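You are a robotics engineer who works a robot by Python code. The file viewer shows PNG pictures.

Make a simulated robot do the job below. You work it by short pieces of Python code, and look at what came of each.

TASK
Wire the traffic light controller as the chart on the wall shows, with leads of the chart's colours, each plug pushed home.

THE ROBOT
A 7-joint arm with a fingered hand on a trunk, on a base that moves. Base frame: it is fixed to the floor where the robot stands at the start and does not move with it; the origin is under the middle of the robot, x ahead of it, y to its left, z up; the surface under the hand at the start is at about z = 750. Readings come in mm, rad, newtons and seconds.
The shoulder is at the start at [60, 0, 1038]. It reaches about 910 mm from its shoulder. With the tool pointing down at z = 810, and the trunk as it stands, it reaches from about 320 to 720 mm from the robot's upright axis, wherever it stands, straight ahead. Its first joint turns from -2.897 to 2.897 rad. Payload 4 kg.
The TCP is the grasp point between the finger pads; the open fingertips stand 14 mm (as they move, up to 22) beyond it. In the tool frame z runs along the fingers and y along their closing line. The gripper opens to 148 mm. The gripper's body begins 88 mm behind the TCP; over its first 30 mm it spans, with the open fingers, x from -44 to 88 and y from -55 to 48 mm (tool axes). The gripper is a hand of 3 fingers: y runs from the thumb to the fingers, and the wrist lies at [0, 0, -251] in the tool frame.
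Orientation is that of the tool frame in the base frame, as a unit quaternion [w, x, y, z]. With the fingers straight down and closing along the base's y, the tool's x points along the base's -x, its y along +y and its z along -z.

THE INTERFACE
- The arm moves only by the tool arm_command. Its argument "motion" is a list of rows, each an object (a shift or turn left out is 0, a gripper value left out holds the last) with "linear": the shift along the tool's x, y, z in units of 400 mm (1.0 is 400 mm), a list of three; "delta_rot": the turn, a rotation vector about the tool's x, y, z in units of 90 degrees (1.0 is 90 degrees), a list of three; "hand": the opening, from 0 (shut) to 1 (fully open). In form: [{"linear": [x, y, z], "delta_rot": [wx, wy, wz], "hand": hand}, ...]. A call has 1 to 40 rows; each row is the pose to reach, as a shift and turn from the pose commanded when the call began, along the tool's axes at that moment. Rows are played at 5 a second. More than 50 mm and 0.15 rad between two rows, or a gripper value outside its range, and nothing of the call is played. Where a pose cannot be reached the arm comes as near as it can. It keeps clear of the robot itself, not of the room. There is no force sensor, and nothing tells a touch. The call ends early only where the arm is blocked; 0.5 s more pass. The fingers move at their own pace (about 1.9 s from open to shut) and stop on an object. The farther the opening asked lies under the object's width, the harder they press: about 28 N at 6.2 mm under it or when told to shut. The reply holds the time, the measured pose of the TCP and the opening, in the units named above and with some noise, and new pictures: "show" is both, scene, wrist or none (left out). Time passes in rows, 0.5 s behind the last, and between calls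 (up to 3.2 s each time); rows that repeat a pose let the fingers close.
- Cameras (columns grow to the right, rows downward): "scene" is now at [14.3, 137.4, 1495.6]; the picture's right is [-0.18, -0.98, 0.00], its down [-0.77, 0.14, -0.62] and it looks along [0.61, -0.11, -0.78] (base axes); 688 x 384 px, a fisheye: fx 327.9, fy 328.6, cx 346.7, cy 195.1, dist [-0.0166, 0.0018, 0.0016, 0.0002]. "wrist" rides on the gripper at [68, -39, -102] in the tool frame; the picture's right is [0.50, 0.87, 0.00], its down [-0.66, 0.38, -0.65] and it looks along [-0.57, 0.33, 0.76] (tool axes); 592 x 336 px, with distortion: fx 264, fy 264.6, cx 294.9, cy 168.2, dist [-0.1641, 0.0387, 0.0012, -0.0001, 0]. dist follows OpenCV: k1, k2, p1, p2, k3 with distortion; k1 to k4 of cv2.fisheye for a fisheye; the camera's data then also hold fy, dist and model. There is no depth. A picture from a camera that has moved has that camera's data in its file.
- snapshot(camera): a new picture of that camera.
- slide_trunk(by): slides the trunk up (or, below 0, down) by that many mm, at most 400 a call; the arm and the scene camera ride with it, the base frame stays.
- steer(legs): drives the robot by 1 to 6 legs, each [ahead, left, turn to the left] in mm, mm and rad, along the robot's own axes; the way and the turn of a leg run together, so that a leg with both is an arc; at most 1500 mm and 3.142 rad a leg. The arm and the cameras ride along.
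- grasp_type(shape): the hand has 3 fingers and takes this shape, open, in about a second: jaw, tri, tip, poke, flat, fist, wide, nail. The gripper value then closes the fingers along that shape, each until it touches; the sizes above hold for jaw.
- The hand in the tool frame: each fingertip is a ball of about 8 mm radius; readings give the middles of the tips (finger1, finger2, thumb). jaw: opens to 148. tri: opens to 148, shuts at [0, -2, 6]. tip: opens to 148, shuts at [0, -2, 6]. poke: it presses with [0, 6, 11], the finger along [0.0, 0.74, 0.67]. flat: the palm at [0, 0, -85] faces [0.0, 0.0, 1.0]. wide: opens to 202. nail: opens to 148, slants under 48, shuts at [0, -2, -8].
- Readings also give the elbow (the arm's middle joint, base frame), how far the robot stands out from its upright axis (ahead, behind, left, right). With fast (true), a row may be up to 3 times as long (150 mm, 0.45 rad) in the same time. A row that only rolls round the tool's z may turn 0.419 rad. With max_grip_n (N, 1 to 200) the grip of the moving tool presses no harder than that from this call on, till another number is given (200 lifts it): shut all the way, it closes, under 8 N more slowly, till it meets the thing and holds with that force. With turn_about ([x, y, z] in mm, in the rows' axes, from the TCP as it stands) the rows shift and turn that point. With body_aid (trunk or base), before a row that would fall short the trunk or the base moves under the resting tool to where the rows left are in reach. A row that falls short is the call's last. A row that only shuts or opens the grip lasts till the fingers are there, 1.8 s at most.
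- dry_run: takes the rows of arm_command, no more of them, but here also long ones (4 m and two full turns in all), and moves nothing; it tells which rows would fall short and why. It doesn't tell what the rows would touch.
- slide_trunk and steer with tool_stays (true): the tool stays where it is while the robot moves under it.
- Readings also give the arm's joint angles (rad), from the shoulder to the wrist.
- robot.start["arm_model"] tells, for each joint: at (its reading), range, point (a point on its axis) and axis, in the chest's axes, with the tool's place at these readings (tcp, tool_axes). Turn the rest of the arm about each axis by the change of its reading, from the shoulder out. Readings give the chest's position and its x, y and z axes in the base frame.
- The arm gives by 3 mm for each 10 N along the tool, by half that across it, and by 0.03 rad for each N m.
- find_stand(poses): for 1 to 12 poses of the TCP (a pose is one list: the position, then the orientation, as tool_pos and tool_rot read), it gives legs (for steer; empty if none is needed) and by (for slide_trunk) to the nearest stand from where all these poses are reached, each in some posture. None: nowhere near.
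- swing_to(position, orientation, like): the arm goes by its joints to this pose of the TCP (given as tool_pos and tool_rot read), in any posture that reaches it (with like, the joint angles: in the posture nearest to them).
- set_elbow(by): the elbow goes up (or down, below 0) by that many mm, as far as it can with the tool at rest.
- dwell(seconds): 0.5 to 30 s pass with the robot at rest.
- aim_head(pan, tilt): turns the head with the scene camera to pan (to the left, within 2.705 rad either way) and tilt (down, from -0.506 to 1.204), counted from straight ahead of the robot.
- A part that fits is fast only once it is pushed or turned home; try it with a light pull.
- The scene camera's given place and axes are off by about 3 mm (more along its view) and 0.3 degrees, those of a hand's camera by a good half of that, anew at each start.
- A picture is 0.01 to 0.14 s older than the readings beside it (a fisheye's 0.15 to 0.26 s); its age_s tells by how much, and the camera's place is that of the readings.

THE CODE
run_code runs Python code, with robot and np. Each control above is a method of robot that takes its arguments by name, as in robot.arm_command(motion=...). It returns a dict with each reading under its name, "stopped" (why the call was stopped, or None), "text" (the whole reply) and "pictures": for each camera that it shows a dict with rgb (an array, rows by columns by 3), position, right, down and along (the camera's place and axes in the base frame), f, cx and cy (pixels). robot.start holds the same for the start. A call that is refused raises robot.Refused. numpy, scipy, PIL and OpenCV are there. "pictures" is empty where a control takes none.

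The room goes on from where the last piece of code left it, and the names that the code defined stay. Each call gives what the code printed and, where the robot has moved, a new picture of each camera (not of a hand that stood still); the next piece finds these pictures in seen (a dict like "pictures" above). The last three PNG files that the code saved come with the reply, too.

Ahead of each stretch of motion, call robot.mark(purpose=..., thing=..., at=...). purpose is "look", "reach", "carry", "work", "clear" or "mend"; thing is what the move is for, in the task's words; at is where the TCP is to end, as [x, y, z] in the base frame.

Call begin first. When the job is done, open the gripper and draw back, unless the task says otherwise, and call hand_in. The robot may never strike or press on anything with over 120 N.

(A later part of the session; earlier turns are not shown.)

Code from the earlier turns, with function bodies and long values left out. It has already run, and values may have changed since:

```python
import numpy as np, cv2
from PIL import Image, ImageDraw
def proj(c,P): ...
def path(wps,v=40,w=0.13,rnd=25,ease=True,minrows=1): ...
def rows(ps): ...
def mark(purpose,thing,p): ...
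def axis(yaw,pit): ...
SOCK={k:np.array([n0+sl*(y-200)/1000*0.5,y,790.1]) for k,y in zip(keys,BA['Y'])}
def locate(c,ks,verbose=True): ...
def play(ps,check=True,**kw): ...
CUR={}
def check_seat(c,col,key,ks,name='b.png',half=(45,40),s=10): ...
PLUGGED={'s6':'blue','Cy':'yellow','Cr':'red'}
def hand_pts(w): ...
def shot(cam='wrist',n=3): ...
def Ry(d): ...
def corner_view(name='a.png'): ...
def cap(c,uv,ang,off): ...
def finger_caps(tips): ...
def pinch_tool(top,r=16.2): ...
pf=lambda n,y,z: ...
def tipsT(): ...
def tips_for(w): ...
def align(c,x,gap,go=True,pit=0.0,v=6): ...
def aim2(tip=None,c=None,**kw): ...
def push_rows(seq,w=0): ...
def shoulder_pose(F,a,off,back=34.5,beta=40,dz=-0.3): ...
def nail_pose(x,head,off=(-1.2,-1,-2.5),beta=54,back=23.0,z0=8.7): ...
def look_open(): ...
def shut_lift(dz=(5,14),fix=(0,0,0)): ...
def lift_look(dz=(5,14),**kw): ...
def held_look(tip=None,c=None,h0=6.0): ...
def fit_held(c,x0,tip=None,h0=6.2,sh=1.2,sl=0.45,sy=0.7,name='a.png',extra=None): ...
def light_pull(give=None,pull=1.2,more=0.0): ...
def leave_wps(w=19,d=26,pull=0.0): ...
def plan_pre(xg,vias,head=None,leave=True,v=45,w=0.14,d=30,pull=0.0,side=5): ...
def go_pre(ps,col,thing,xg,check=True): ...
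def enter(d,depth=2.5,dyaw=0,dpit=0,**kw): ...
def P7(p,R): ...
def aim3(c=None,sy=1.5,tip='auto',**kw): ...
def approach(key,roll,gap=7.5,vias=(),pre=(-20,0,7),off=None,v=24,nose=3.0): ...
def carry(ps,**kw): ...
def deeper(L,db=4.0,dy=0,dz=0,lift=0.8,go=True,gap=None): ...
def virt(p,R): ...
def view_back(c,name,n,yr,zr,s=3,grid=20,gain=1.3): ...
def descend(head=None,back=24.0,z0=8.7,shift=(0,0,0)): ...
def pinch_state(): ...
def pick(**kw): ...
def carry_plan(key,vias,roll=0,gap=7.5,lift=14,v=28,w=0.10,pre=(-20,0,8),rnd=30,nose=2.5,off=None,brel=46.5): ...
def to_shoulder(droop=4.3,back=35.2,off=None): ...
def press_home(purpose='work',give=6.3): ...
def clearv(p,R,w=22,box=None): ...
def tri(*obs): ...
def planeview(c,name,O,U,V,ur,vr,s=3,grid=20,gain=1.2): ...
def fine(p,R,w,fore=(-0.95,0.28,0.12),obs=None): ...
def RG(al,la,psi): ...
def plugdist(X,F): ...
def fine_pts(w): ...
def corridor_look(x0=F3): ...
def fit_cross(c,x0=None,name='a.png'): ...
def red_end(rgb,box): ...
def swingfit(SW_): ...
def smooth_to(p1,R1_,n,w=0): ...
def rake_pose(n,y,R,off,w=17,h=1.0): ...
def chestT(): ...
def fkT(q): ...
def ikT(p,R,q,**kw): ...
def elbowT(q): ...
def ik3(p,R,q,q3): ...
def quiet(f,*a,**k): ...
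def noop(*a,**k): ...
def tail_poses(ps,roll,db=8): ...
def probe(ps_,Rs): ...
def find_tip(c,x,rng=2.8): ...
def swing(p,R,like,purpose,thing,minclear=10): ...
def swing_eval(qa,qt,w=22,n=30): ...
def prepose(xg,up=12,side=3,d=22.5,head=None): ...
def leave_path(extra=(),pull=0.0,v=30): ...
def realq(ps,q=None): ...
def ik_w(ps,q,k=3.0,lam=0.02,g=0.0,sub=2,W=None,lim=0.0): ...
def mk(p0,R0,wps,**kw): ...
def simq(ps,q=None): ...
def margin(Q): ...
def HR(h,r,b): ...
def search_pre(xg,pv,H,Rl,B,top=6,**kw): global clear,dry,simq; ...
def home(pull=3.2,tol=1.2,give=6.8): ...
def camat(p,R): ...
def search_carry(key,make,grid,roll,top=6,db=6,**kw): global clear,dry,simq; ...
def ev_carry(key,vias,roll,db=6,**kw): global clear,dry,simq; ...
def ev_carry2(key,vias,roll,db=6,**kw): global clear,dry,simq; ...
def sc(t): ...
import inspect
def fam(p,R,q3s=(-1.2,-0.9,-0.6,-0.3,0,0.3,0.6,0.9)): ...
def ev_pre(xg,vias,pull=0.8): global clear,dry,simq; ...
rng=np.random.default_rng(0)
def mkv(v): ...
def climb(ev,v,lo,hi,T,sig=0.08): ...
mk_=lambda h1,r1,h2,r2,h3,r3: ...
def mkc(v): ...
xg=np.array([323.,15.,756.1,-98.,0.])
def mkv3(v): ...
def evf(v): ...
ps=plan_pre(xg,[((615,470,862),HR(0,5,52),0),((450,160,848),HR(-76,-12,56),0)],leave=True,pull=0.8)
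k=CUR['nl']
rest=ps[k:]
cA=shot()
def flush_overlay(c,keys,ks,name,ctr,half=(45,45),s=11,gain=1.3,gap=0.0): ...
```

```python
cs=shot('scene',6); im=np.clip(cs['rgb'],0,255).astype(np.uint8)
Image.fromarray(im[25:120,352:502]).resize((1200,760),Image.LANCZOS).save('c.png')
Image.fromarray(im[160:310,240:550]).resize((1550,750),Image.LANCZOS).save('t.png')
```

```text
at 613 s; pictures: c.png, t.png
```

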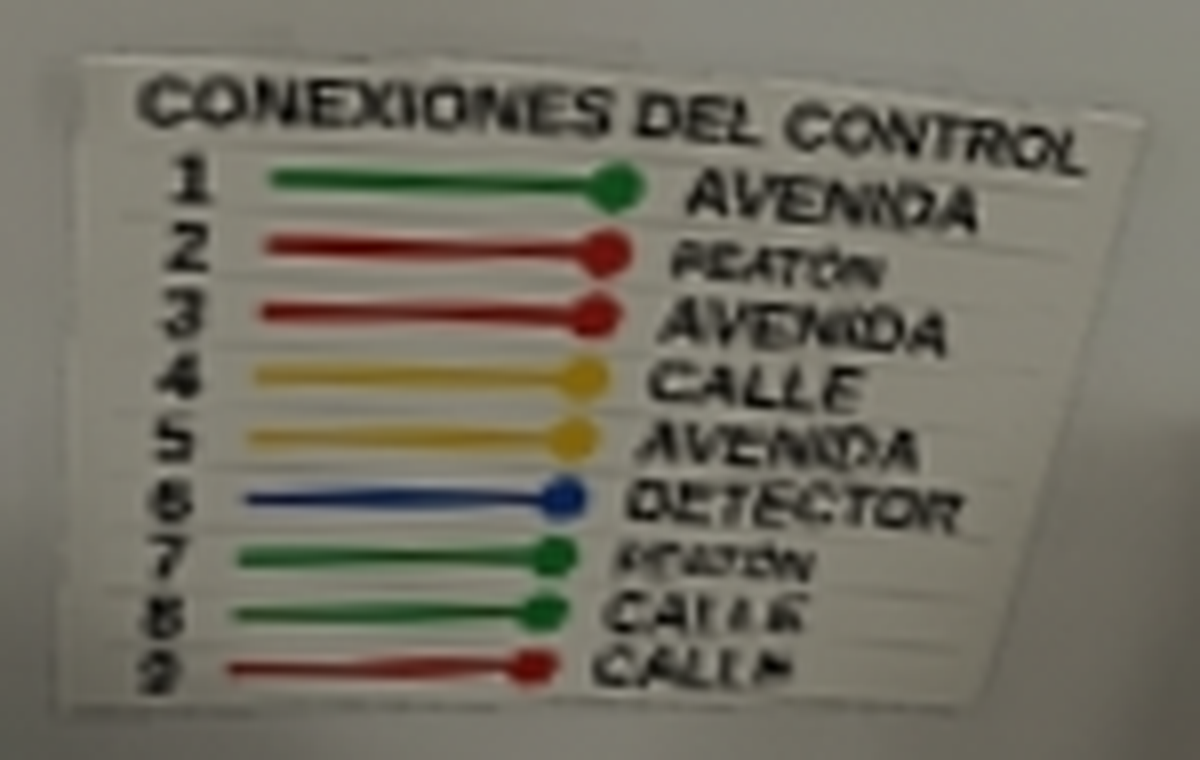

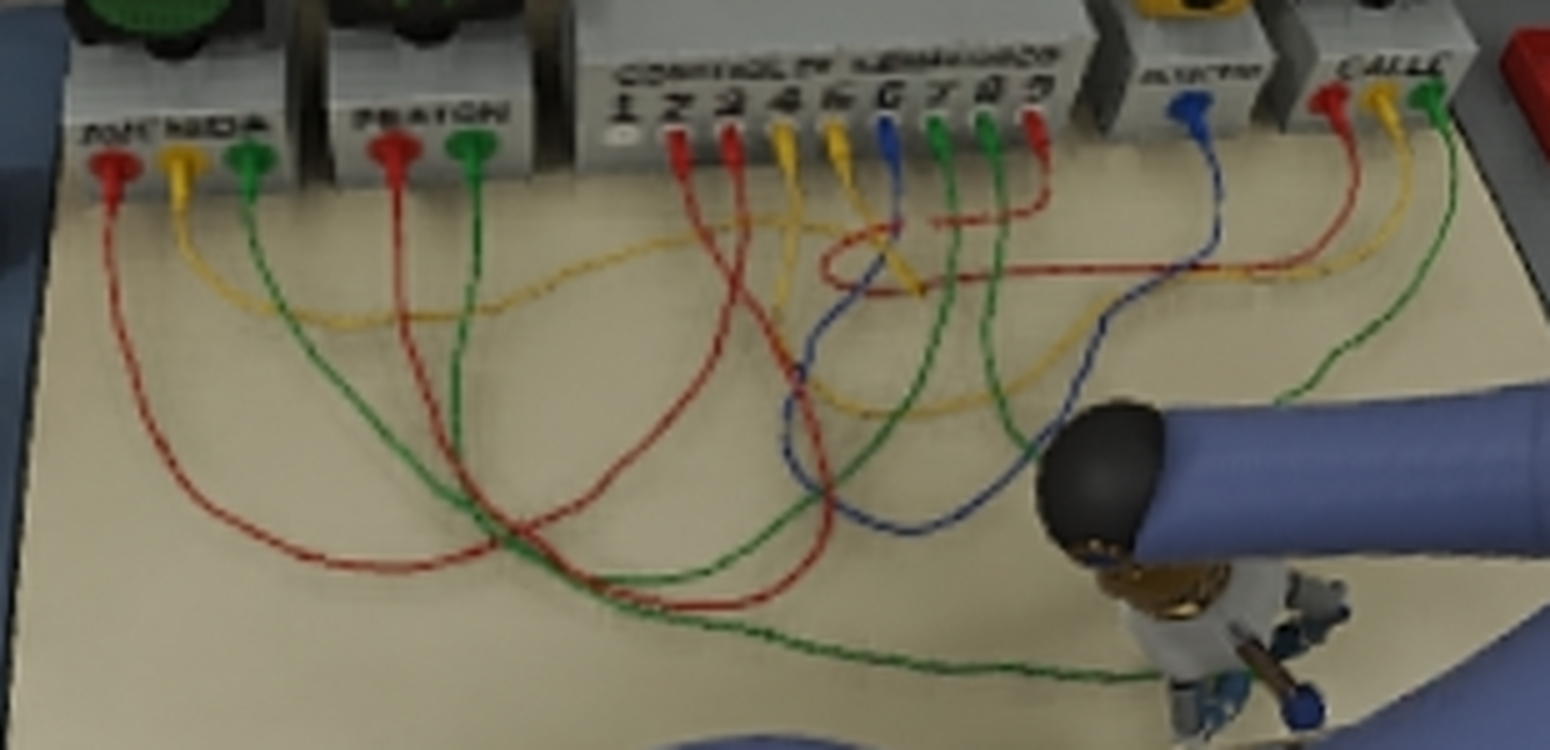

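```python
_=pick()
```

```text
clear: [(288.2, 's9', 'f2.2', 0), (290.6, 's8', 'f2.2', 0)]
t=615.0 rows=6 p=[323.41  27.1  758.6 ] err=[-0.67  0.09  1.63] rot=[ 0.2   0.09 -0.18] w=21.5 tips=[[17.4, 8.7, -7.7], [-15.6, 8.1, -7.6], [0.0, -18.9, -8.1]] q=[1.398, 1.344, 0.768, 2.264, -2.236, 1.395, -0.354]
cam pose - cmd [0.67 0.32 0.46] [ 0.24 -0.08 -0.1 ]
plug [323.78  16.22 756.02 -97.89   0.21  -0.1 ] sd [0.32 0.23 0.53 0.46 0.67 0.1 ] n [65, 8, 15, 9] rms 0.55
  tip behind front 22.7 offset [-17.76   2.47   2.65] dist 18.1
  tip behind front 22.1 offset [14.92 -2.06  2.94] dist 15.3
  tip behind front 0.5 offset [-0.6   0.15 19.03] dist 19.0
pinch: back 22.4 left -1.4 height 8.6
nominal pinch 23.4 -0.5 8.4
t=615.7 rows=1 p=[324.66  25.75 757.2 ] err=[ 0.15 -1.66  1.43] rot=[ 0.09  0.11 -0.07] w=10.9 tips=[[12.6, 6.7, -8.6], [-12.5, 6.4, -7.9], [-0.4, -13.1, -7.9]] q=[1.395, 1.346, 0.768, 2.26, -2.236, 1.396, -0.354]
cam pose - cmd [0.61 0.69 2.74] [ 0.05 -0.13 -0.15]
plug [323.51  17.09 756.72 -98.31   0.64   0.05] sd [0.39 0.29 0.66 1.19 1.9  0.13] n [45, 5, 10, 9] rms 0.48
  tip behind front 21.5 offset [-12.51   1.88   5.04] dist 13.6
  tip behind front 20.9 offset [12.33 -1.75  4.69] dist 13.3
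  tip behind front 5.0 offset [ 0.41  0.12 15.93] dist 15.9
t=616.6 rows=2 p=[324.29  27.32 770.2 ] err=[-0.22 -0.09 -0.77] rot=[ 0.04  0.18 -0.23] w=10.6 tips=[[12.3, 4.3, -8.1], [-11.9, 4.9, -7.5], [0.3, -11.5, -9.6]] q=[1.41, 1.332, 0.789, 2.278, -2.222, 1.407, -0.365]
cam pose - cmd [-0.27 -0.17 -0.96] [ 0.13  0.   -0.19]
plug [322.45  16.11 767.96 -98.72  -2.96   0.06] sd [0.32 0.21 0.55 0.6  0.97 0.11] n [38, 5, 15, 12] rms 0.55
held: back 19.8 lat 0.1 up -4.7 yaw -0.6 pitch -2.8 tip in tool [  0.34 -18.83  17.04]
at 617 s; pictures: scene, wrist, b.png, a.png
```

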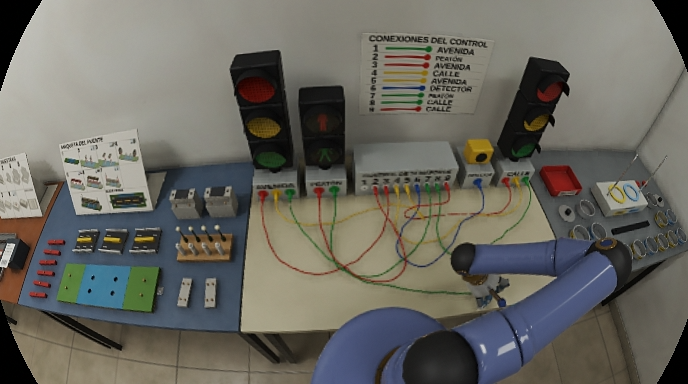

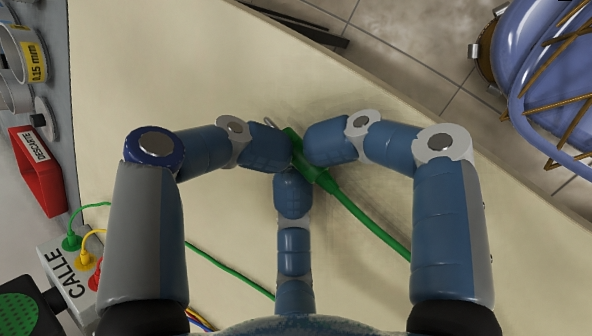

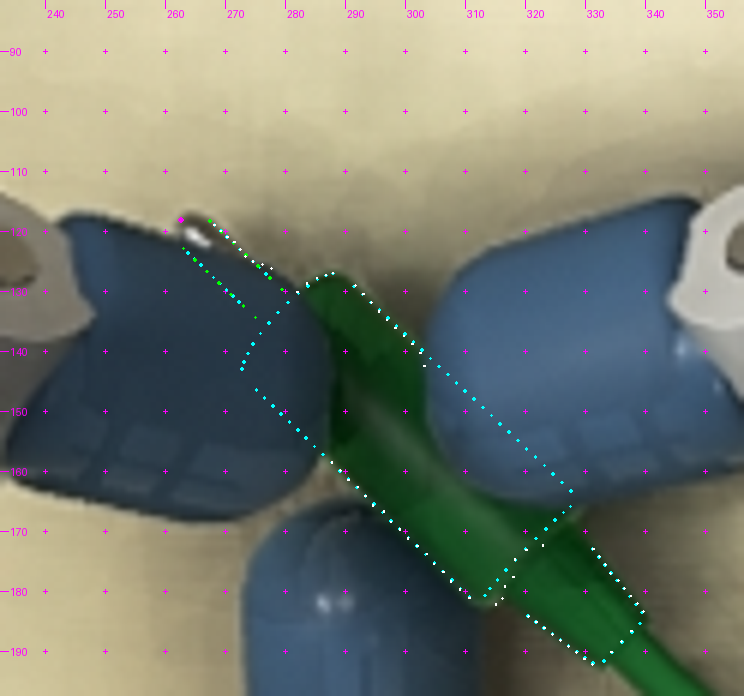

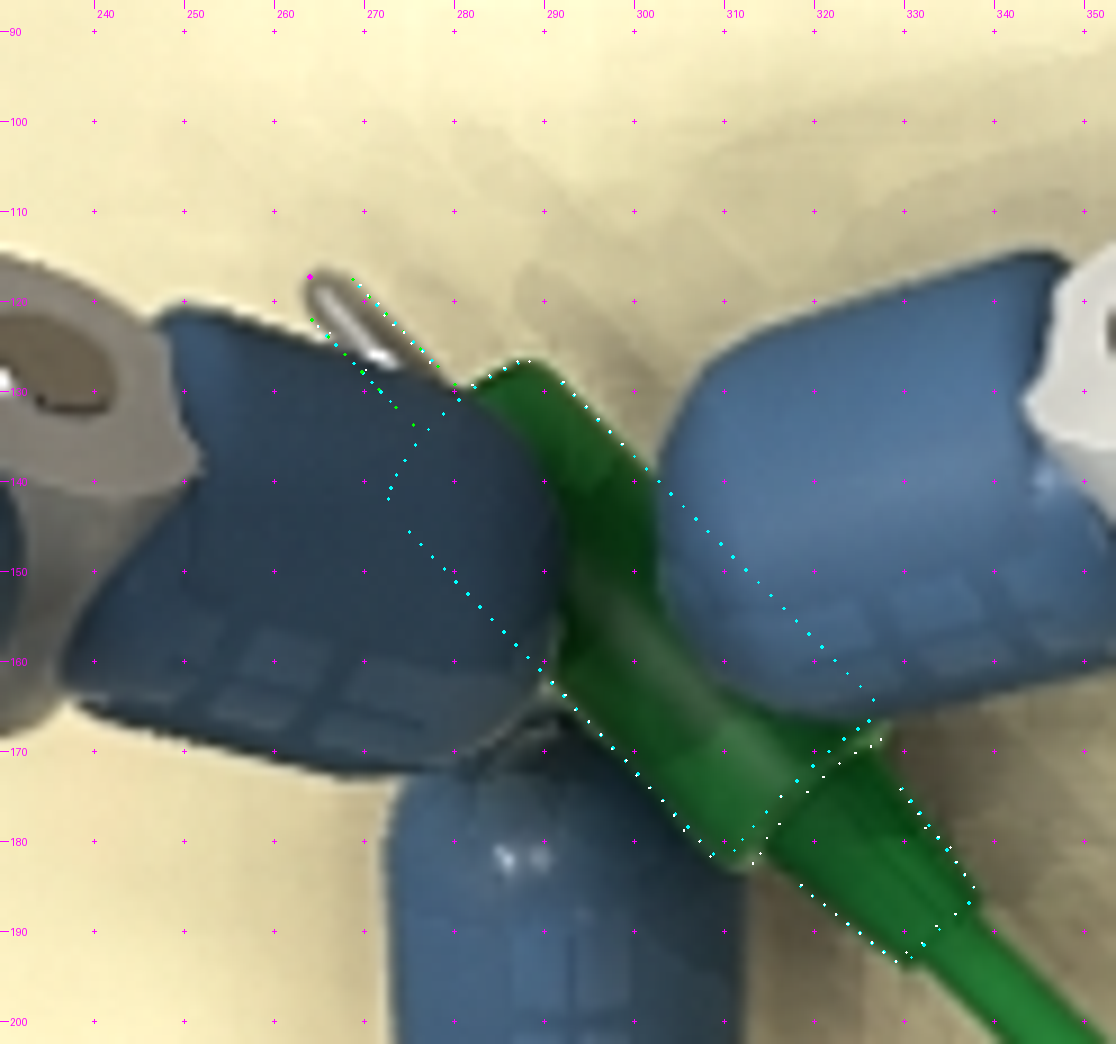

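```python
CUR['ks']=['s1','s2']
mk_=lambda h1,r1,h2,r2,b:[((425,55,835),h1,r1,54),((550,130,882),h2,r2,b),((620,275,874),h2*0.35,-24,48)]
res=search_carry('s1',mk_,[(-84,-72),(-12,0),(-55,-42),(-25,-10),(50,58)],-27,v=25,brel=45.5)
```

```text
(0.342, (-84, 0, -55, -10, 50), 26, 0.29, 0.14, 0.08, [0.42, 1.4, 0.78, 1.8, -2.56, 1.21, -1.43])
(0.341, (-72, 0, -55, -10, 50), 26, 0.24, 0.15, 0.08, [0.41, 1.39, 0.77, 1.8, -2.55, 1.2, -1.41])
(0.34, (-72, 0, -42, -10, 50), 26, 0.24, 0.15, 0.07, [0.41, 1.39, 0.77, 1.8, -2.55, 1.21, -1.42])
(0.339, (-84, 0, -42, -10, 50), 27, 0.29, 0.14, 0.08, [0.42, 1.4, 0.78, 1.8, -2.56, 1.21, -1.43])
(0.338, (-72, 0, -55, -10, 58), 27, 0.24, 0.15, 0.08, [0.41, 1.39, 0.76, 1.8, -2.55, 1.2, -1.41])
(0.336, (-72, -12, -55, -10, 50), 27, 0.3, 0.14, 0.09, [0.42, 1.4, 0.78, 1.8, -2.55, 1.21, -1.43])
at 617 s; pictures: none, as the robot has not moved
```

```python
ps=carry_plan('s1',mk_(-84,0,-52,-10,52),roll=-27,v=25,brel=45.5,off=np.array([-0.3,-0.3,-0.2]))
d=carry(ps)
```

```text
pI [688.   356.11 790.89]
clear: [(13.2, 's2', 'f1.0', 25), (16.0, 'CTL', 'th.1', 25), (16.7, 'table', 'f2.1', 25), (29.8, 'PEA', 'th.2', 25)]
26 rows; every row is in reach
fingertips at the last pose, as now bent (base frame): [[756.0, 92.0, 798.0], [764.0, 112.0, 787.0], [771.0, 104.0, 804.0]]
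q range [ 0.42  1.15  0.78  1.8  -2.56  1.21 -1.43  0.  ] [ 1.42  1.4   1.02  2.3  -2.03  1.41 -0.37  0.  ] end [ 0.42  1.4   0.78  1.8  -2.56  1.21 -1.43  0.  ]
t=622.3 rows=26 p=[686.57 355.04 791.  ] err=[-1.43 -1.07  0.11] rot=[ 0.03  0.1  -0.12] w=9.7 tips=[[12.2, 6.3, -9.3], [-11.8, 6.1, -8.3], [-0.1, -11.6, -8.7]] q=[0.415, 1.405, 0.775, 1.796, -2.557, 1.21, -1.426]
cam pose - cmd [-0.35 -0.71 -0.63] [ 0.11  0.17 -0.07]
plug [699.31 354.85 789.37   0.47   2.8    0.18] sd [0.26 0.09 0.63 0.22 1.38 0.11] n [41, 5, 12, 12] rms 0.54
held: back 22.2 lat 0.4 up -3.6 yaw -0.9 pitch -8.1 tip in tool [  0.3  -17.27  18.95]
tip edge at -0.3 strength 70 others []
sockets shift [-0.8  -0.5  -0.58  0.01] sd [0.2  0.05 0.28 0.03] [('s1', 46), ('s2', 38)] expected [ 0.54  0.18 -0.37]
plug [699.29 354.93 788.82   0.69   1.34   0.21] sd [0.26 0.09 0.53 0.17 0.78 0.11] n [41, 5, 12, 12] rms 0.57
held: back 22.2 lat 0.4 up -3.5 yaw -0.0 pitch -9.3 tip in tool [ -0.23 -16.73  19.46]
hole - pin tip [ 7.31 -0.69  0.38] plug yaw,pitch [0.69 1.34]
at 622 s; pictures: scene, wrist, a.png
```

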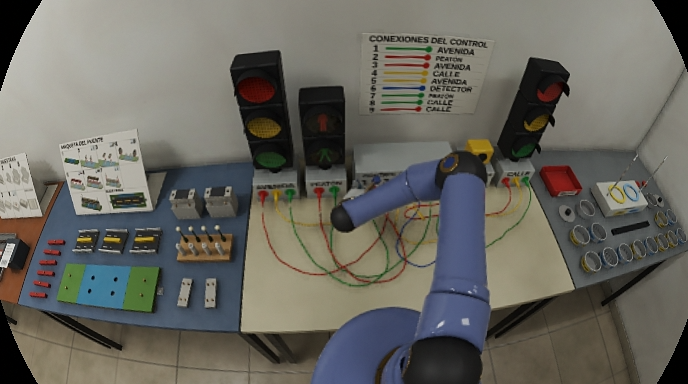

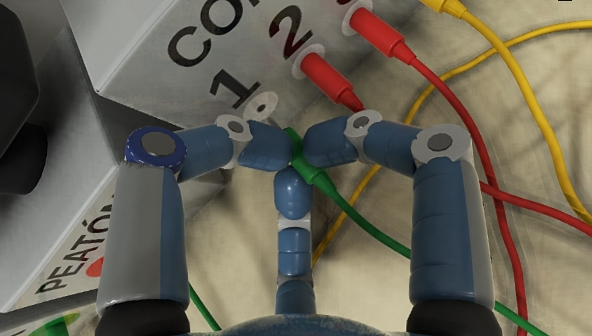

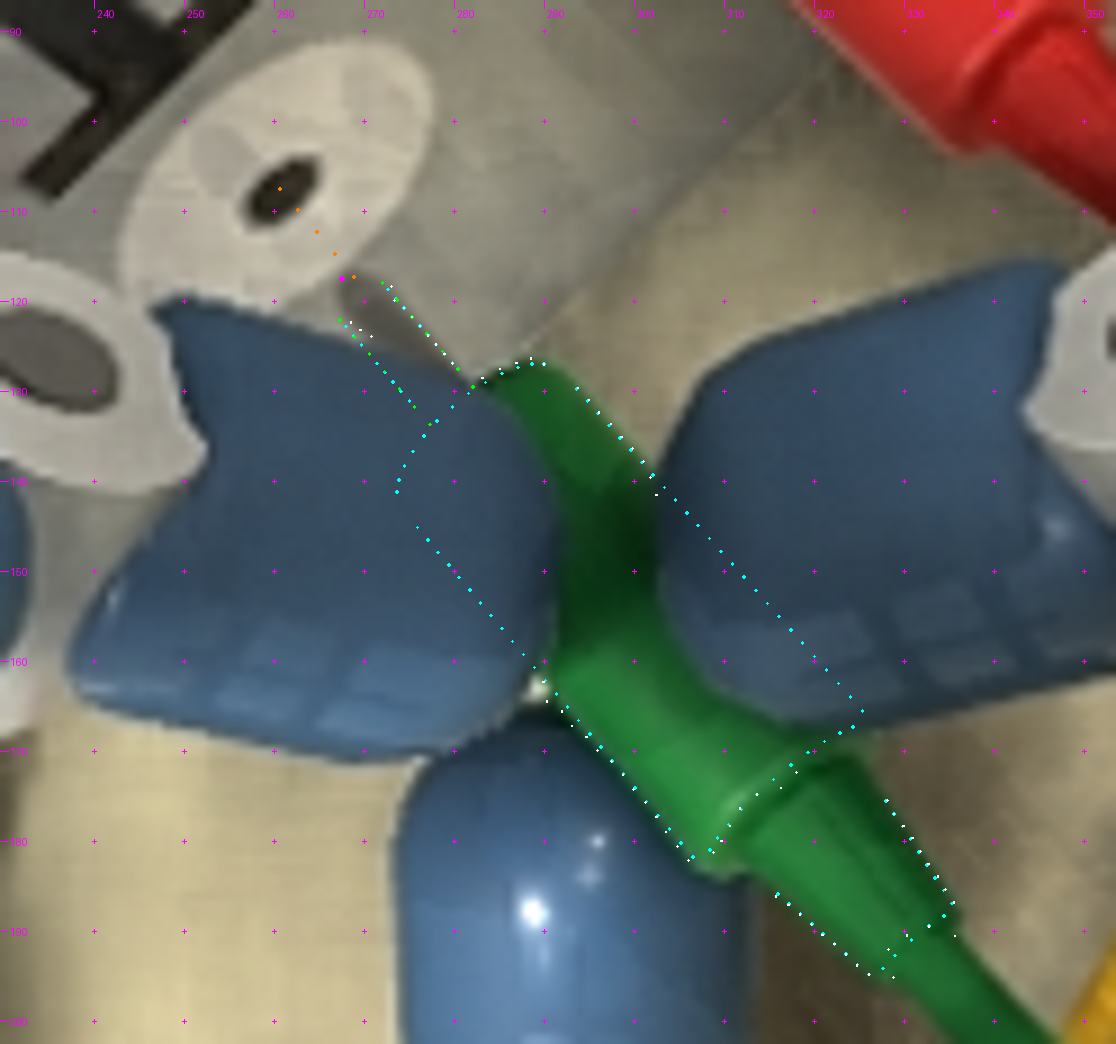

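```python
d=enter(d+[0,-0.15,-0.2],depth=2.6,dyaw=0,dpit=0,sy=2)
```

```text
clear: [(6.4, 'CTL', 'th.1', 0), (8.7, 's2', 'f1.1', 0)]
t=623.5 rows=4 p=[697.23 356.17 790.8 ] err=[-0.68  0.91 -0.26] rot=[ 0.03  0.1  -0.12] w=9.7 tips=[[12.2, 6.3, -9.3], [-11.8, 6.1, -8.3], [-0.1, -11.6, -8.7]] q=[0.405, 1.407, 0.773, 1.758, -2.545, 1.185, -1.44]
cam pose - cmd [-0.7   1.79 -0.83] [ 0.21  0.23 -0.03]
sockets shift [-0.99  0.76 -0.94  0.01] sd [0.21 0.06 0.34 0.03] [('s1', 26), ('s2', 38)] expected [-0.01  0.44 -0.29]
plug [708.66 356.16 789.28  -0.86   2.14   0.19] sd [0.25 0.09 0.6  0.22 1.25 0.11] n [41, 5, 11, 15] rms 0.59
held: back 22.0 lat 0.4 up -3.3 yaw -1.8 pitch -9.2 tip in tool [  0.83 -16.78  19.15]
hole - pin tip [-2.24 -0.29 -0.64] plug yaw,pitch [-0.86  2.14]
at 623 s; pictures: scene, wrist, a.png
```

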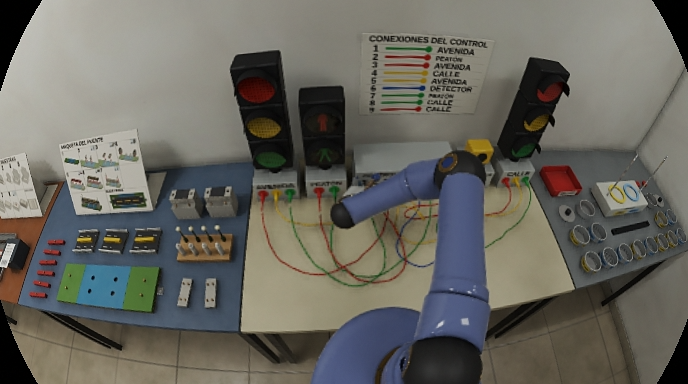

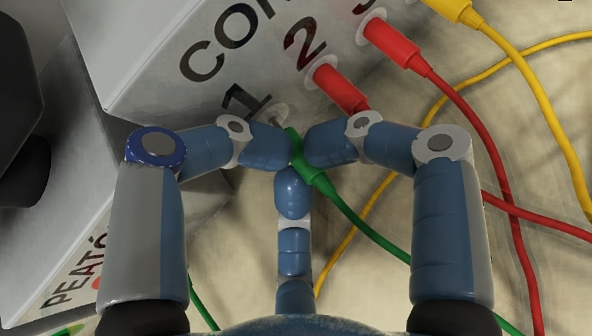

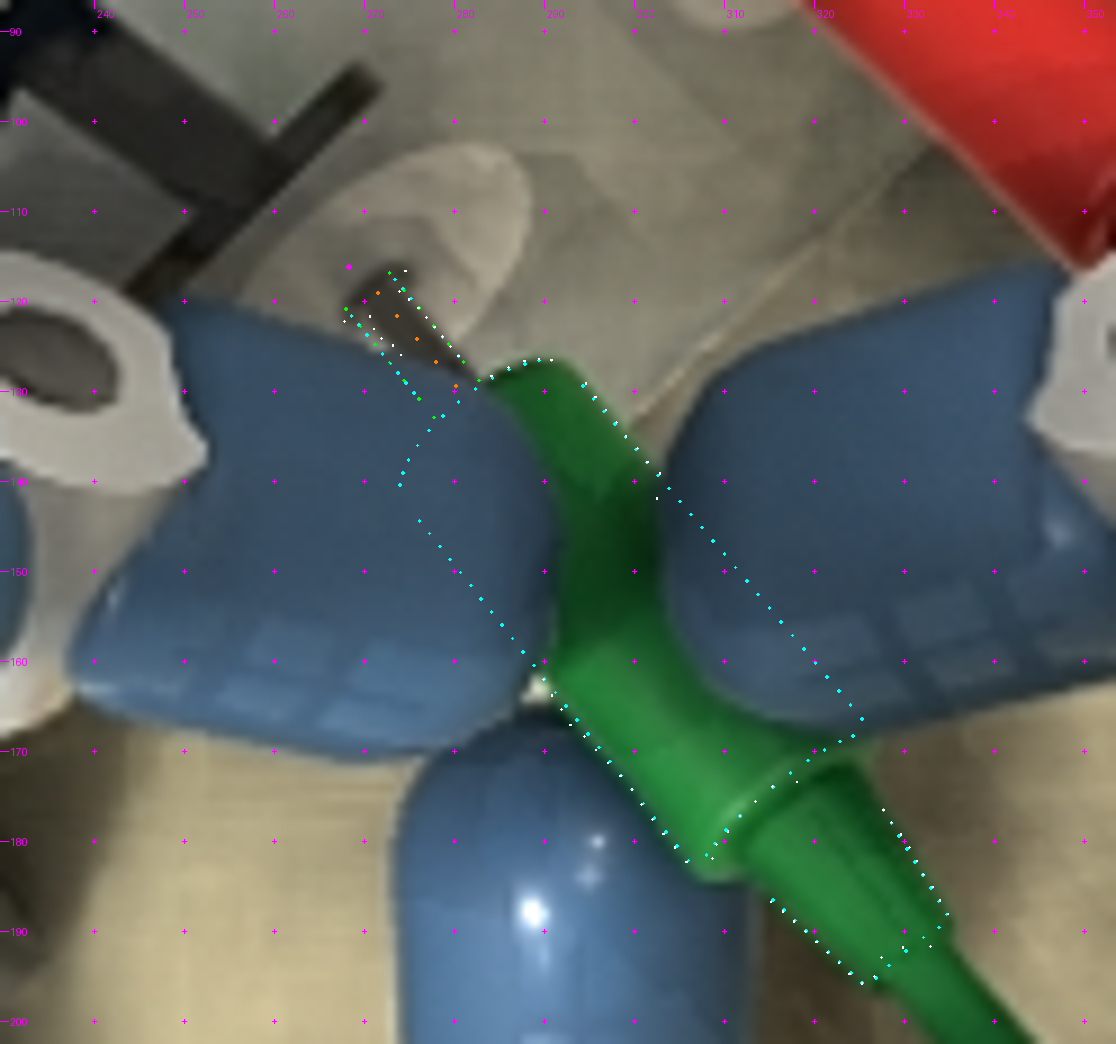

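```python
x=deeper(6.3,6,-0.4,0.2); print(CUR['S'][0]-x[0])
```

```text
clear: [(4.3, 'CTL', 'th.1', 0), (7.6, 's2', 'f1.1', 0), (23.7, 'PEA', 'th.2', 0)]
t=624.5 rows=3 p=[702.25 355.56 792.1 ] err=[-1.69  0.25 -0.84] rot=[-0.04  0.38  0.1 ] w=10.3 tips=[[12.2, 6.3, -9.3], [-11.2, 5.2, -8.4], [0.8, -7.4, -11.7]] q=[0.424, 1.417, 0.747, 1.791, -2.697, 1.21, -1.367]
cam pose - cmd [-0.9   0.68 -0.73] [0.08 0.23 0.19]
sockets shift [-0.23 -0.28 -0.92 -0.  ] sd [0.22 0.06 0.33 0.04] [('s1', 22), ('s2', 38)] expected [0.4  0.22 0.06]
plug [714.76 354.99 789.39  -0.7   -0.29   0.2 ] sd [0.48 0.13 0.62 0.29 1.48 0.12] n [32, 8, 13, 11] rms 0.54
pin depth 7.58 yaw -0.7 pitch -0.3
  tip behind front 22.8 offset [-0.08 -9.93  8.78] dist 13.3
  tip behind front 21.7 offset [ 0.13 11.11 -1.51] dist 11.2
  tip behind front 16.7 offset [ 0.15  5.94 14.67] dist 15.8
6.418684259901966
at 624 s; pictures: scene, wrist, a.png
```

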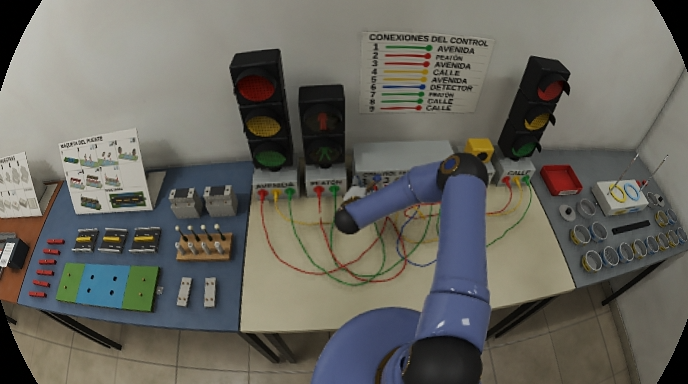

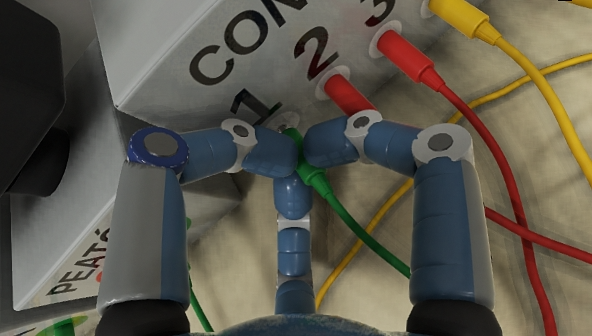

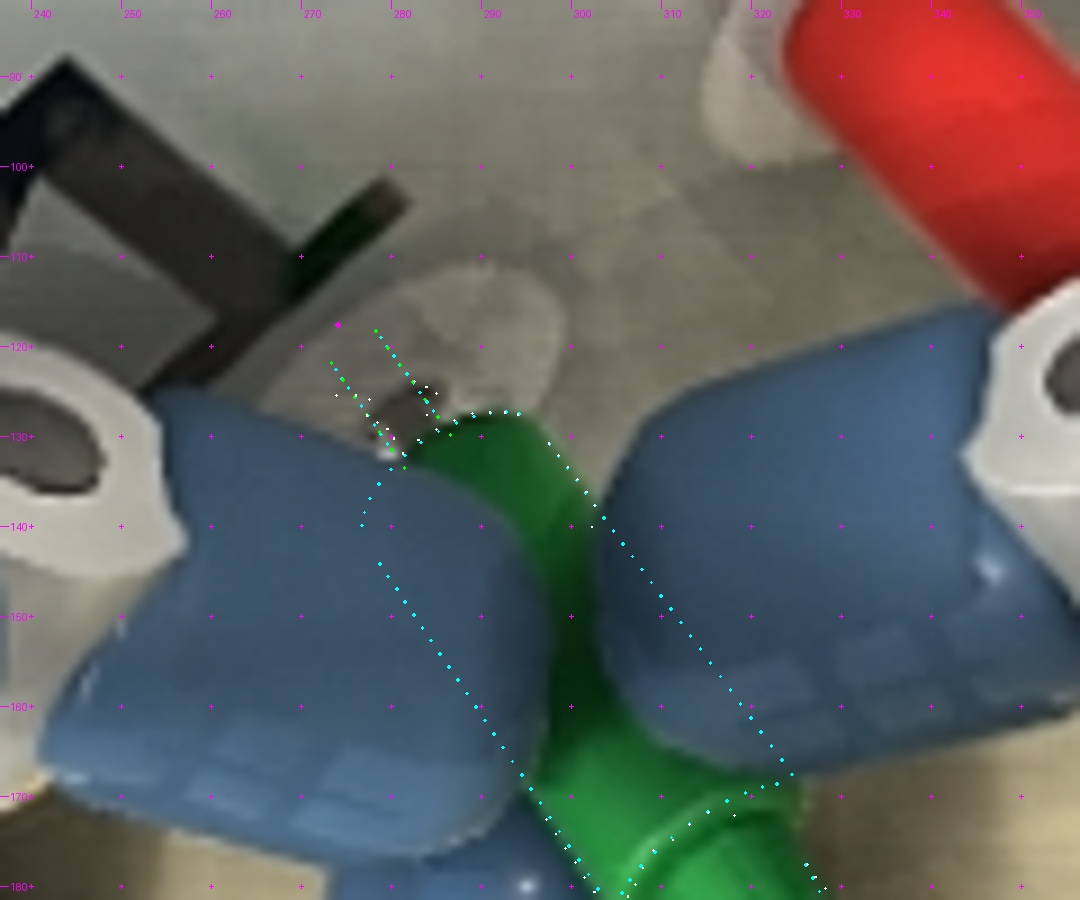

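```python
if to_shoulder():
    x=press_home2(give=6.8,rise=1.3); print(CUR['S'][0]-x[0])
```

```text
clear: [(2.0, 'CTL', 'th.1', 0), (3.7, 's2', 'f1.1', 0), (25.5, 'PEA', 'th.1', 0)]
t=625.6 rows=3 p=[690.95 355.58 786.8 ] err=[-0.2   1.33 -0.27] rot=[-0.23  0.11  0.26] w=16.9 tips=[[13.9, 6.9, -8.9], [-13.9, 6.9, -8.1], [0.0, -14.3, -9.9]] q=[0.417, 1.41, 0.749, 1.806, -2.639, 1.216, -1.381]
cam pose - cmd [ 0.76  1.41 -2.01] [-0.14  0.14  0.23]
sockets shift [ 0.12  0.45 -1.52  0.  ] sd [0.22 0.05 0.28 0.03] [('s1', 44), ('s2', 37)] expected [ 0.48  0.04 -0.87]
plug [714.7  355.24 788.17   1.04   4.31   0.08] sd [0.49 0.12 0.59 0.3  1.41 0.12] n [38, 13, 14, 10] rms 0.46
pin depth 7.16 yaw 1.0 pitch 4.3
  tip behind front 33.8 offset [ -0.26 -11.19   6.19] dist 12.8
  tip behind front 33.9 offset [ 0.28 13.32 -6.95] dist 15.0
  tip behind front 20.0 offset [-1.2   8.68 13.8 ] dist 16.4
shoulder ok True 34.5 [ 0.09  0.53 -1.38]
back 34.5 off [ 0.09  0.53 -1.38] gap 6.8 push [14.33  0.18  2.51]
t=628.0 rows=7 p=[699.72 353.15 790.4 ] err=[-5.4  -0.52 -0.11] rot=[-0.21  0.25  0.35] w=9.9 tips=[[9.6, 6.4, -8.5], [-10.5, 7.5, -8.7], [0.5, -11.0, -10.1]] q=[0.422, 1.414, 0.763, 1.778, -2.628, 1.194, -1.412]
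cam pose - cmd [-5.46  0.29 -0.35] [-0.13  0.35  0.31]
sockets shift [-0.34 -0.4  -0.82 -0.  ] sd [0.22 0.06 0.34 0.03] [('s1', 20), ('s2', 38)] expected [-0.03  0.4  -0.12]
plug [721.33 354.35 789.22   0.88   1.5    0.04] sd [0.46 0.17 0.55 0.52 1.57 0.17] n [29, 10, 9, 1] rms 0.35
pin depth 14.26 yaw 0.9 pitch 1.5
  tip behind front 32.2 offset [-0.05 -8.25  6.73] dist 10.6
  tip behind front 33.2 offset [-0.06  9.32 -3.04] dist 9.8
  tip behind front 21.8 offset [-0.49  6.29 15.03] dist 16.3
give -5.4
-0.2623007157482107
at 628 s; pictures: scene, wrist, b.png, a.png
```

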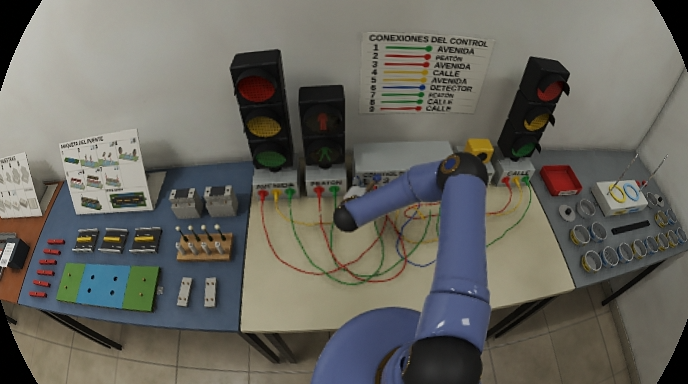

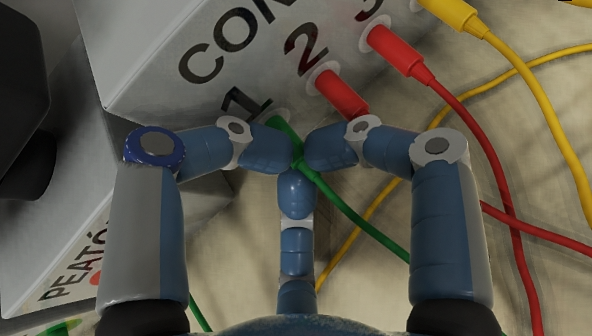

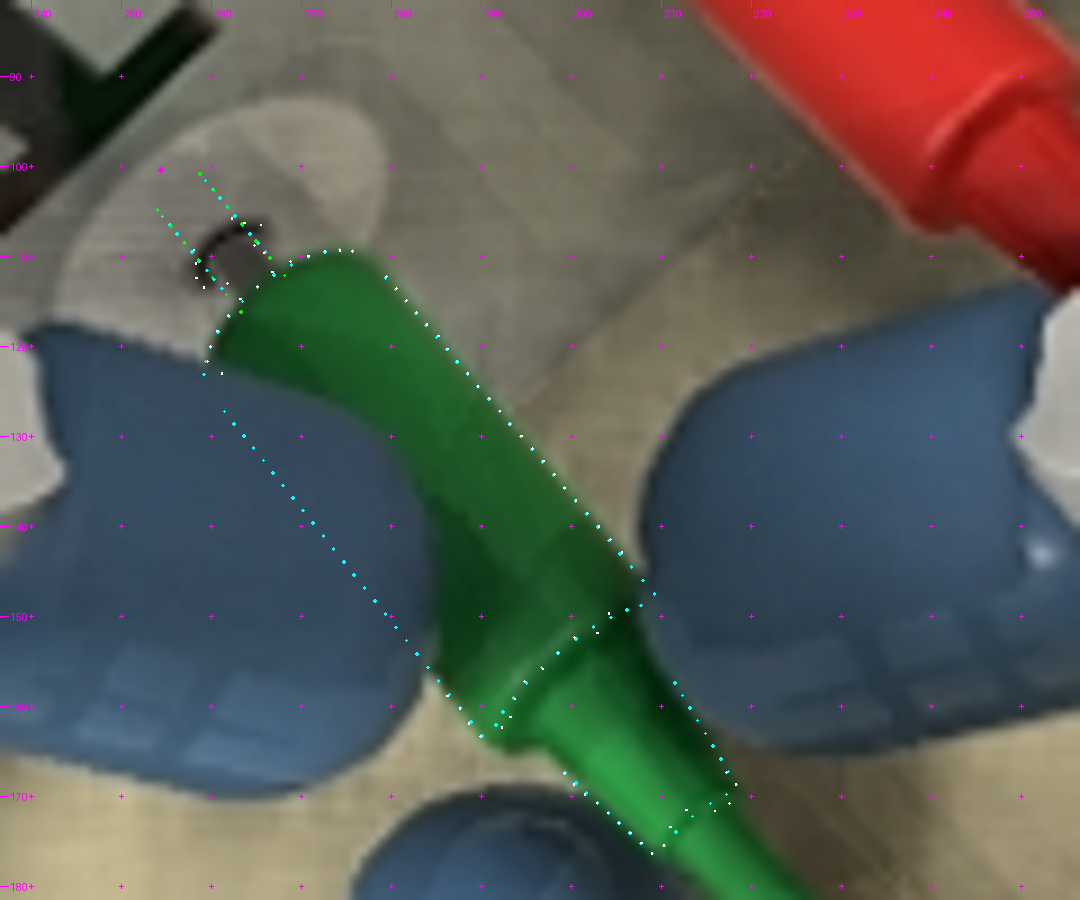

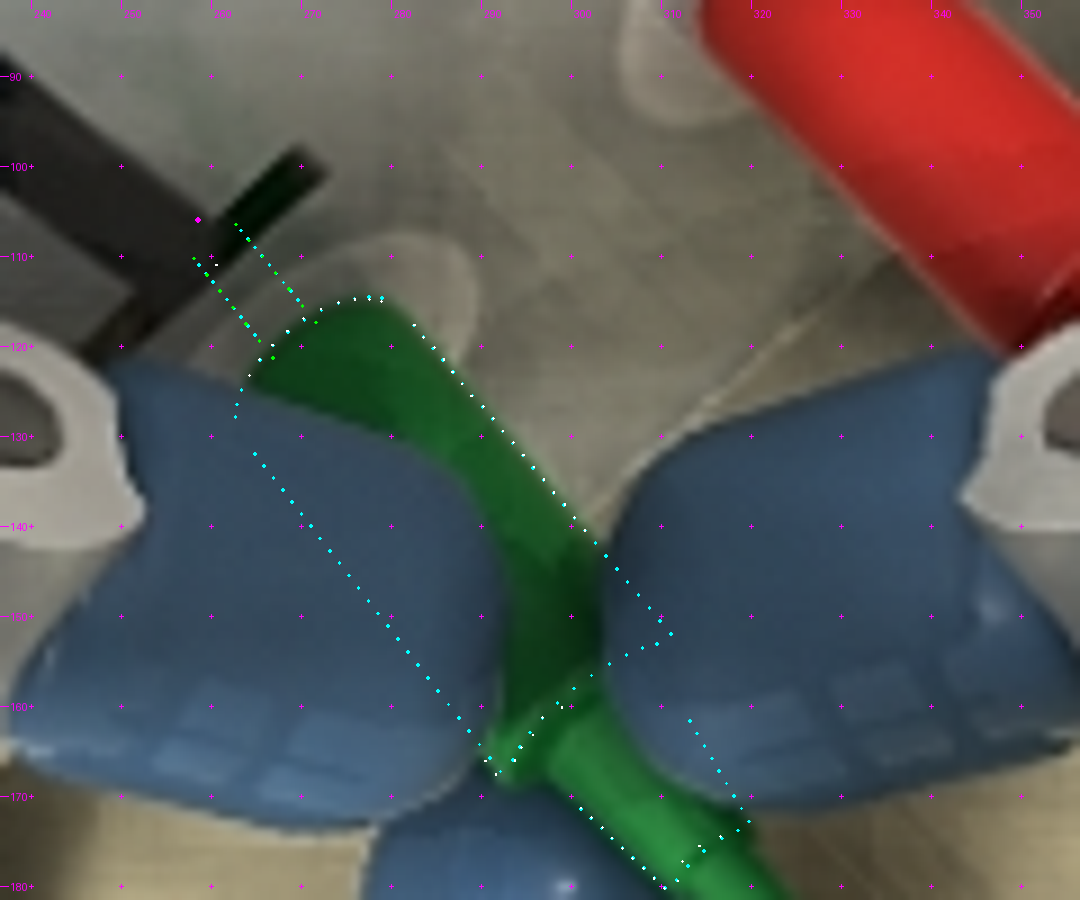

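```python
x=light_pull(give=-CUR['give']-0.7,pull=3.4,more=1.0); print(CUR['S'][0]-x[0])
```

```text
t=629.3 rows=4 p=[696.63 354.89 790.3 ] err=[-0.36  0.84 -0.97] rot=[-0.1  -0.07  0.36] w=8.8 tips=[[9.6, 6.4, -8.5], [-11.0, 6.2, -7.6], [0.5, -11.0, -10.1]] q=[0.421, 1.412, 0.759, 1.789, -2.634, 1.206, -1.4]
cam pose - cmd [ 0.71  0.11 -0.8 ] [-0.15  0.12  0.38]
sockets shift [-0.83 -0.64 -0.91  0.  ] sd [0.23 0.06 0.35 0.04] [('s1', 19), ('s2', 38)] expected [ 0.54 -0.36  0.09]
plug [720.73 354.27 789.22  -0.14   0.8   -0.01] sd [0.44 0.13 0.56 0.39 1.33 0.14] n [30, 13, 8, 3] rms 0.38
pin depth 14.15 yaw -0.1 pitch 0.8
  tip behind front 33.5 offset [-0.11 -8.54  6.62] dist 10.8
  tip behind front 33.0 offset [ 0.07  9.6  -3.17] dist 10.1
  tip behind front 23.5 offset [-0.2   6.2  15.08] dist 16.3
-0.15160767079839843
at 629 s; pictures: scene, wrist, a.png
```

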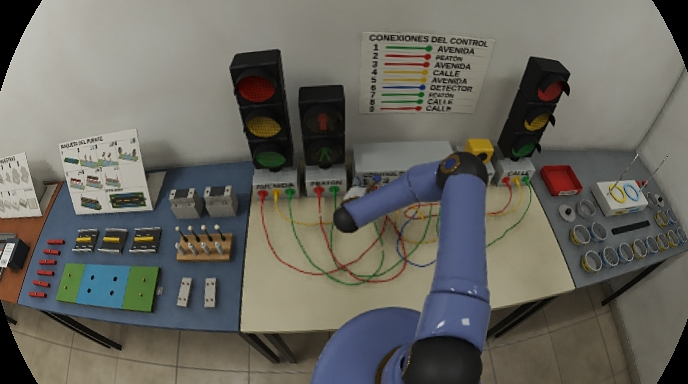

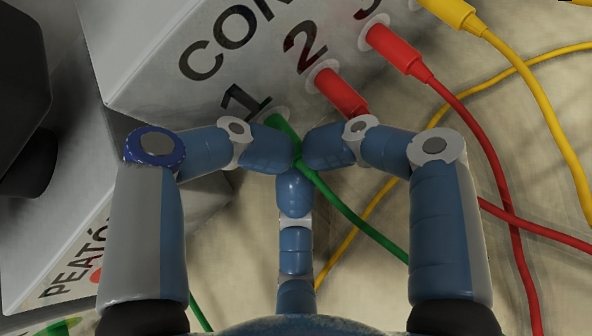

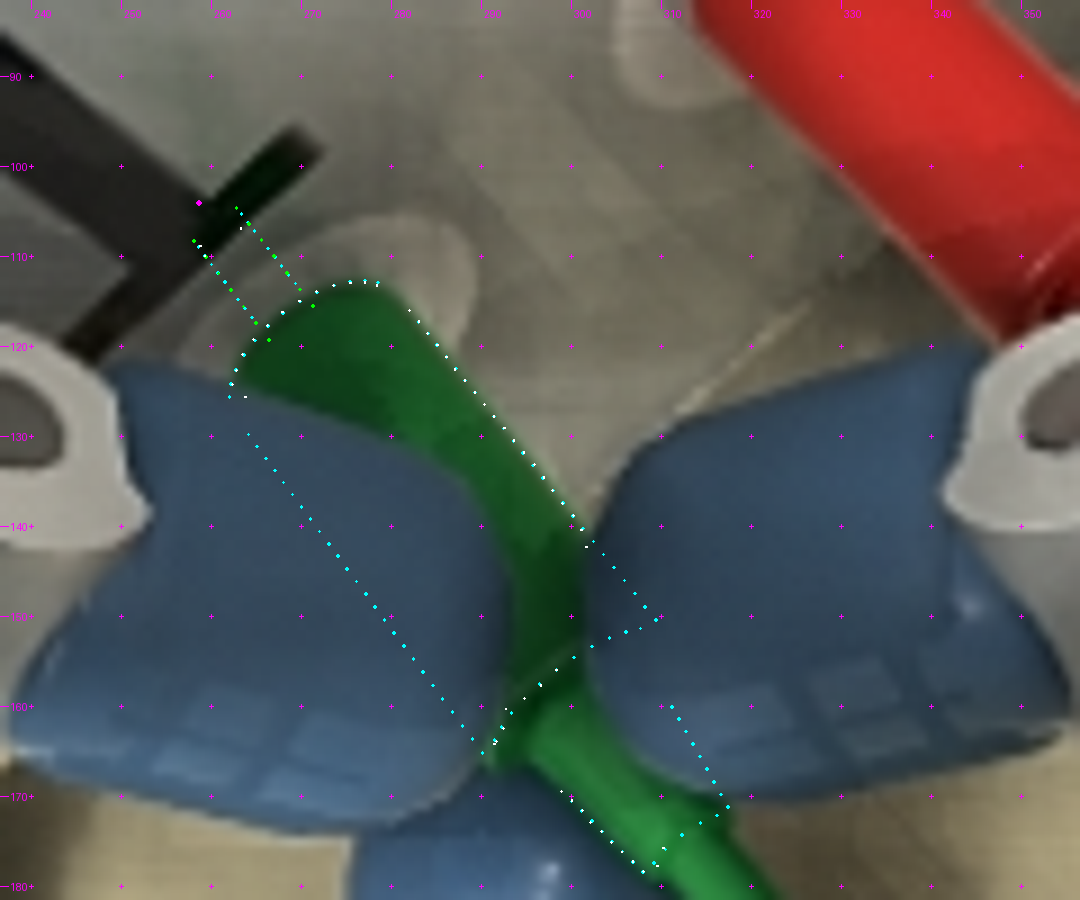

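```python
c0=CUR['cs']
def cam_at(p,R):
    c=dict(c0); A=R@c0['tR'].T
    c['position']=p+A@(np.array(c0['position'])-c0['tp'])
    for k in ('right','down','along'): c[k]=A@np.array(c0[k])
    return c
ks_=['s1','s3','s4','s5','s6','s7','s8','s9','det','Cr','Cy','Cg']
for p,a in (((620,150,860),(0,-27,45)),((600,130,870),(-10,-25,45)),((610,120,860),(-15,-30,45)),((600,100,860),(-5,-35,48)),((580,140,880),(-20,-20,45))):
    c=cam_at(np.array(p,float),HR(*a)); print(p,a,c['position'].round())
    print('   ',{k:(proj(c,SOCK[k]-[14,0,0])[0].round().astype(int).tolist(),int(np.linalg.norm(SOCK[k]-c['position']))) for k in ks_})
```

```text
(620, 150, 860) (0, -27, 45) [575. 135. 981.]
    {'s1': ([124, 240], 325), 's3': ([161, 197], 283), 's4': ([183, 173], 266), 's5': ([208, 146], 253), 's6': ([234, 118], 244), 's7': ([263, 90], 241), 's8': ([292, 60], 242), 's9': ([322, 32], 248), 'det': ([424, -60], 302), 'Cr': ([575, -222], 384), 'Cy': ([734, -416], 421), 'Cg': ([1075, -832], 458)}
(600, 130, 870) (-10, -25, 45) [552. 119. 990.]
    {'s1': ([130, 270], 352), 's3': ([158, 224], 310), 's4': ([174, 199], 292), 's5': ([191, 171], 279), 's6': ([211, 142], 269), 's7': ([231, 111], 263), 's8': ([253, 80], 262), 's9': ([275, 49], 266), 'det': ([353, -51], 311), 'Cr': ([431, -157], 386), 'Cy': ([480, -238], 420), 'Cg': ([564, -390], 457)}
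(610, 120, 860) (-15, -30, 45) [564. 124. 982.]
    {'s1': ([110, 314], 338), 's3': ([139, 262], 295), 's4': ([156, 232], 278), 's5': ([174, 202], 264), 's6': ([194, 169], 254), 's7': ([215, 136], 248), 's8': ([237, 102], 248), 's9': ([259, 70], 252), 'det': ([333, -32], 301), 'Cr': ([395, -114], 380), 'Cy': ([421, -153], 415), 'Cg': ([454, -210], 452)}
(600, 100, 860) (-5, -35, 48) [561. 107. 984.]
    {'s1': ([58, 290], 353), 's3': ([96, 242], 308), 's4': ([116, 216], 289), 's5': ([139, 188], 273), 's6': ([163, 160], 262), 's7': ([189, 131], 254), 's8': ([216, 101], 251), 's9': ([243, 72], 254), 'det': ([335, -16], 295), 'Cr': ([410, -83], 370), 'Cy': ([437, -110], 404), 'Cg': ([468, -144], 441)}
(580, 140, 880) (-20, -20, 45) [527. 128. 998.]
    {'s1': ([161, 278], 364), 's3': ([179, 229], 324), 's4': ([189, 202], 309), 's5': ([201, 173], 297), 's6': ([213, 142], 289), 's7': ([227, 111], 285), 's8': ([241, 78], 285), 's9': ([256, 46], 289), 'det': ([308, -60], 334), 'Cr': ([360, -171], 408), 'Cy': ([389, -251], 441), 'Cg': ([435, -395], 477)}
at 629 s; pictures: none, as the robot has not moved
```

```python
try:
    P_,R_,N_=hand_pts(148); print(len(P_),P_.min(0),P_.max(0))
except Exception as e: print(e)
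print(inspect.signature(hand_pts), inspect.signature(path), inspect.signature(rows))
ks2=['s4','s5','s6','s7','s8','s9','det','Cr','Cy','Cg']
def vis(p,a,w=148):
    R=HR(*a); c=cam_at(p,R); P_,R_,N_=hand_pts(w); m=np.array([not n.startswith(('cam','wrist')) for n in N_]); X=(p+P_@R.T)[m]; rr=R_[m]; C=np.array(c['position']); out={}
    for k in ks2:
        ok=1e9
        for t in (0,28):
            T=SOCK[k]-[t,0,0]; e=(T-C)/np.linalg.norm(T-C); s=np.maximum((X-C)@e,0); dd=np.linalg.norm(X-C-np.outer(s,e),axis=1)-rr; u,v=proj(c,T)[0]
            ok=min(ok,dd.min()*3,u-10,582-u,v-10,326-v, 1e3*(e@np.array(c['along'])-0.6))
        out[k]=(round(float(ok)),int(np.linalg.norm(SOCK[k]-C)))
    return out
best=[]
for _ in range(4000):
    p=np.array([rng.uniform(540,630),rng.uniform(-20,200),rng.uniform(850,920)]); a=(rng.uniform(-55,0),rng.uniform(-35,5),rng.uniform(35,60))
    o=vis(p,a); n=sum(v[0]>3 for v in o.values()); best.append((n+3*(o['s6'][0]>3)+3*(o['det'][0]>3)-0.004*(o['s6'][1]+o['det'][1]),p.round(),np.round(a),o))
best.sort(key=lambda t:-t[0])
for b in best[:5]: print(b)
```

```text
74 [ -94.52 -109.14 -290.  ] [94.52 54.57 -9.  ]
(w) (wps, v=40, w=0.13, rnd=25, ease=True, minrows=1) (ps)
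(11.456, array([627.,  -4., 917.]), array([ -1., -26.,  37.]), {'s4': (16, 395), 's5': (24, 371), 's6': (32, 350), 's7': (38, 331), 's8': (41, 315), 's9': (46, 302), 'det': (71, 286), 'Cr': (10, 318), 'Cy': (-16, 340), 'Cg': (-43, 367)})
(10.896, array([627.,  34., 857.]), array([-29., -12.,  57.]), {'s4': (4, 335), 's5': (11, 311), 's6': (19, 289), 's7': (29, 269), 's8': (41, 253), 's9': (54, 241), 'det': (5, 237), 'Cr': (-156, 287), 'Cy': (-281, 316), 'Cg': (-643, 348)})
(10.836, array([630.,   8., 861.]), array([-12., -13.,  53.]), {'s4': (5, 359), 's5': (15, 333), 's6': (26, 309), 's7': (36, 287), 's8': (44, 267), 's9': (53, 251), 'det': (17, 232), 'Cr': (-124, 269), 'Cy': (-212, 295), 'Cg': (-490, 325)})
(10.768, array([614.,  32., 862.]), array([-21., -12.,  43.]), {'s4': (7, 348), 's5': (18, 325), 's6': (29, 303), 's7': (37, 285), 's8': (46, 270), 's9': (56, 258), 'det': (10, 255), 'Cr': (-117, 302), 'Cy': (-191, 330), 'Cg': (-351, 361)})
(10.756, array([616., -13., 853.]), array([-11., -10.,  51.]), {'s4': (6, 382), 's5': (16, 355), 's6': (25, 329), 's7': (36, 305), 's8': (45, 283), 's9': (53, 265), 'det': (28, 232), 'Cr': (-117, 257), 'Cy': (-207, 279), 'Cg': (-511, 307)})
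at 629 s; pictures: none, as the robot has not moved
```

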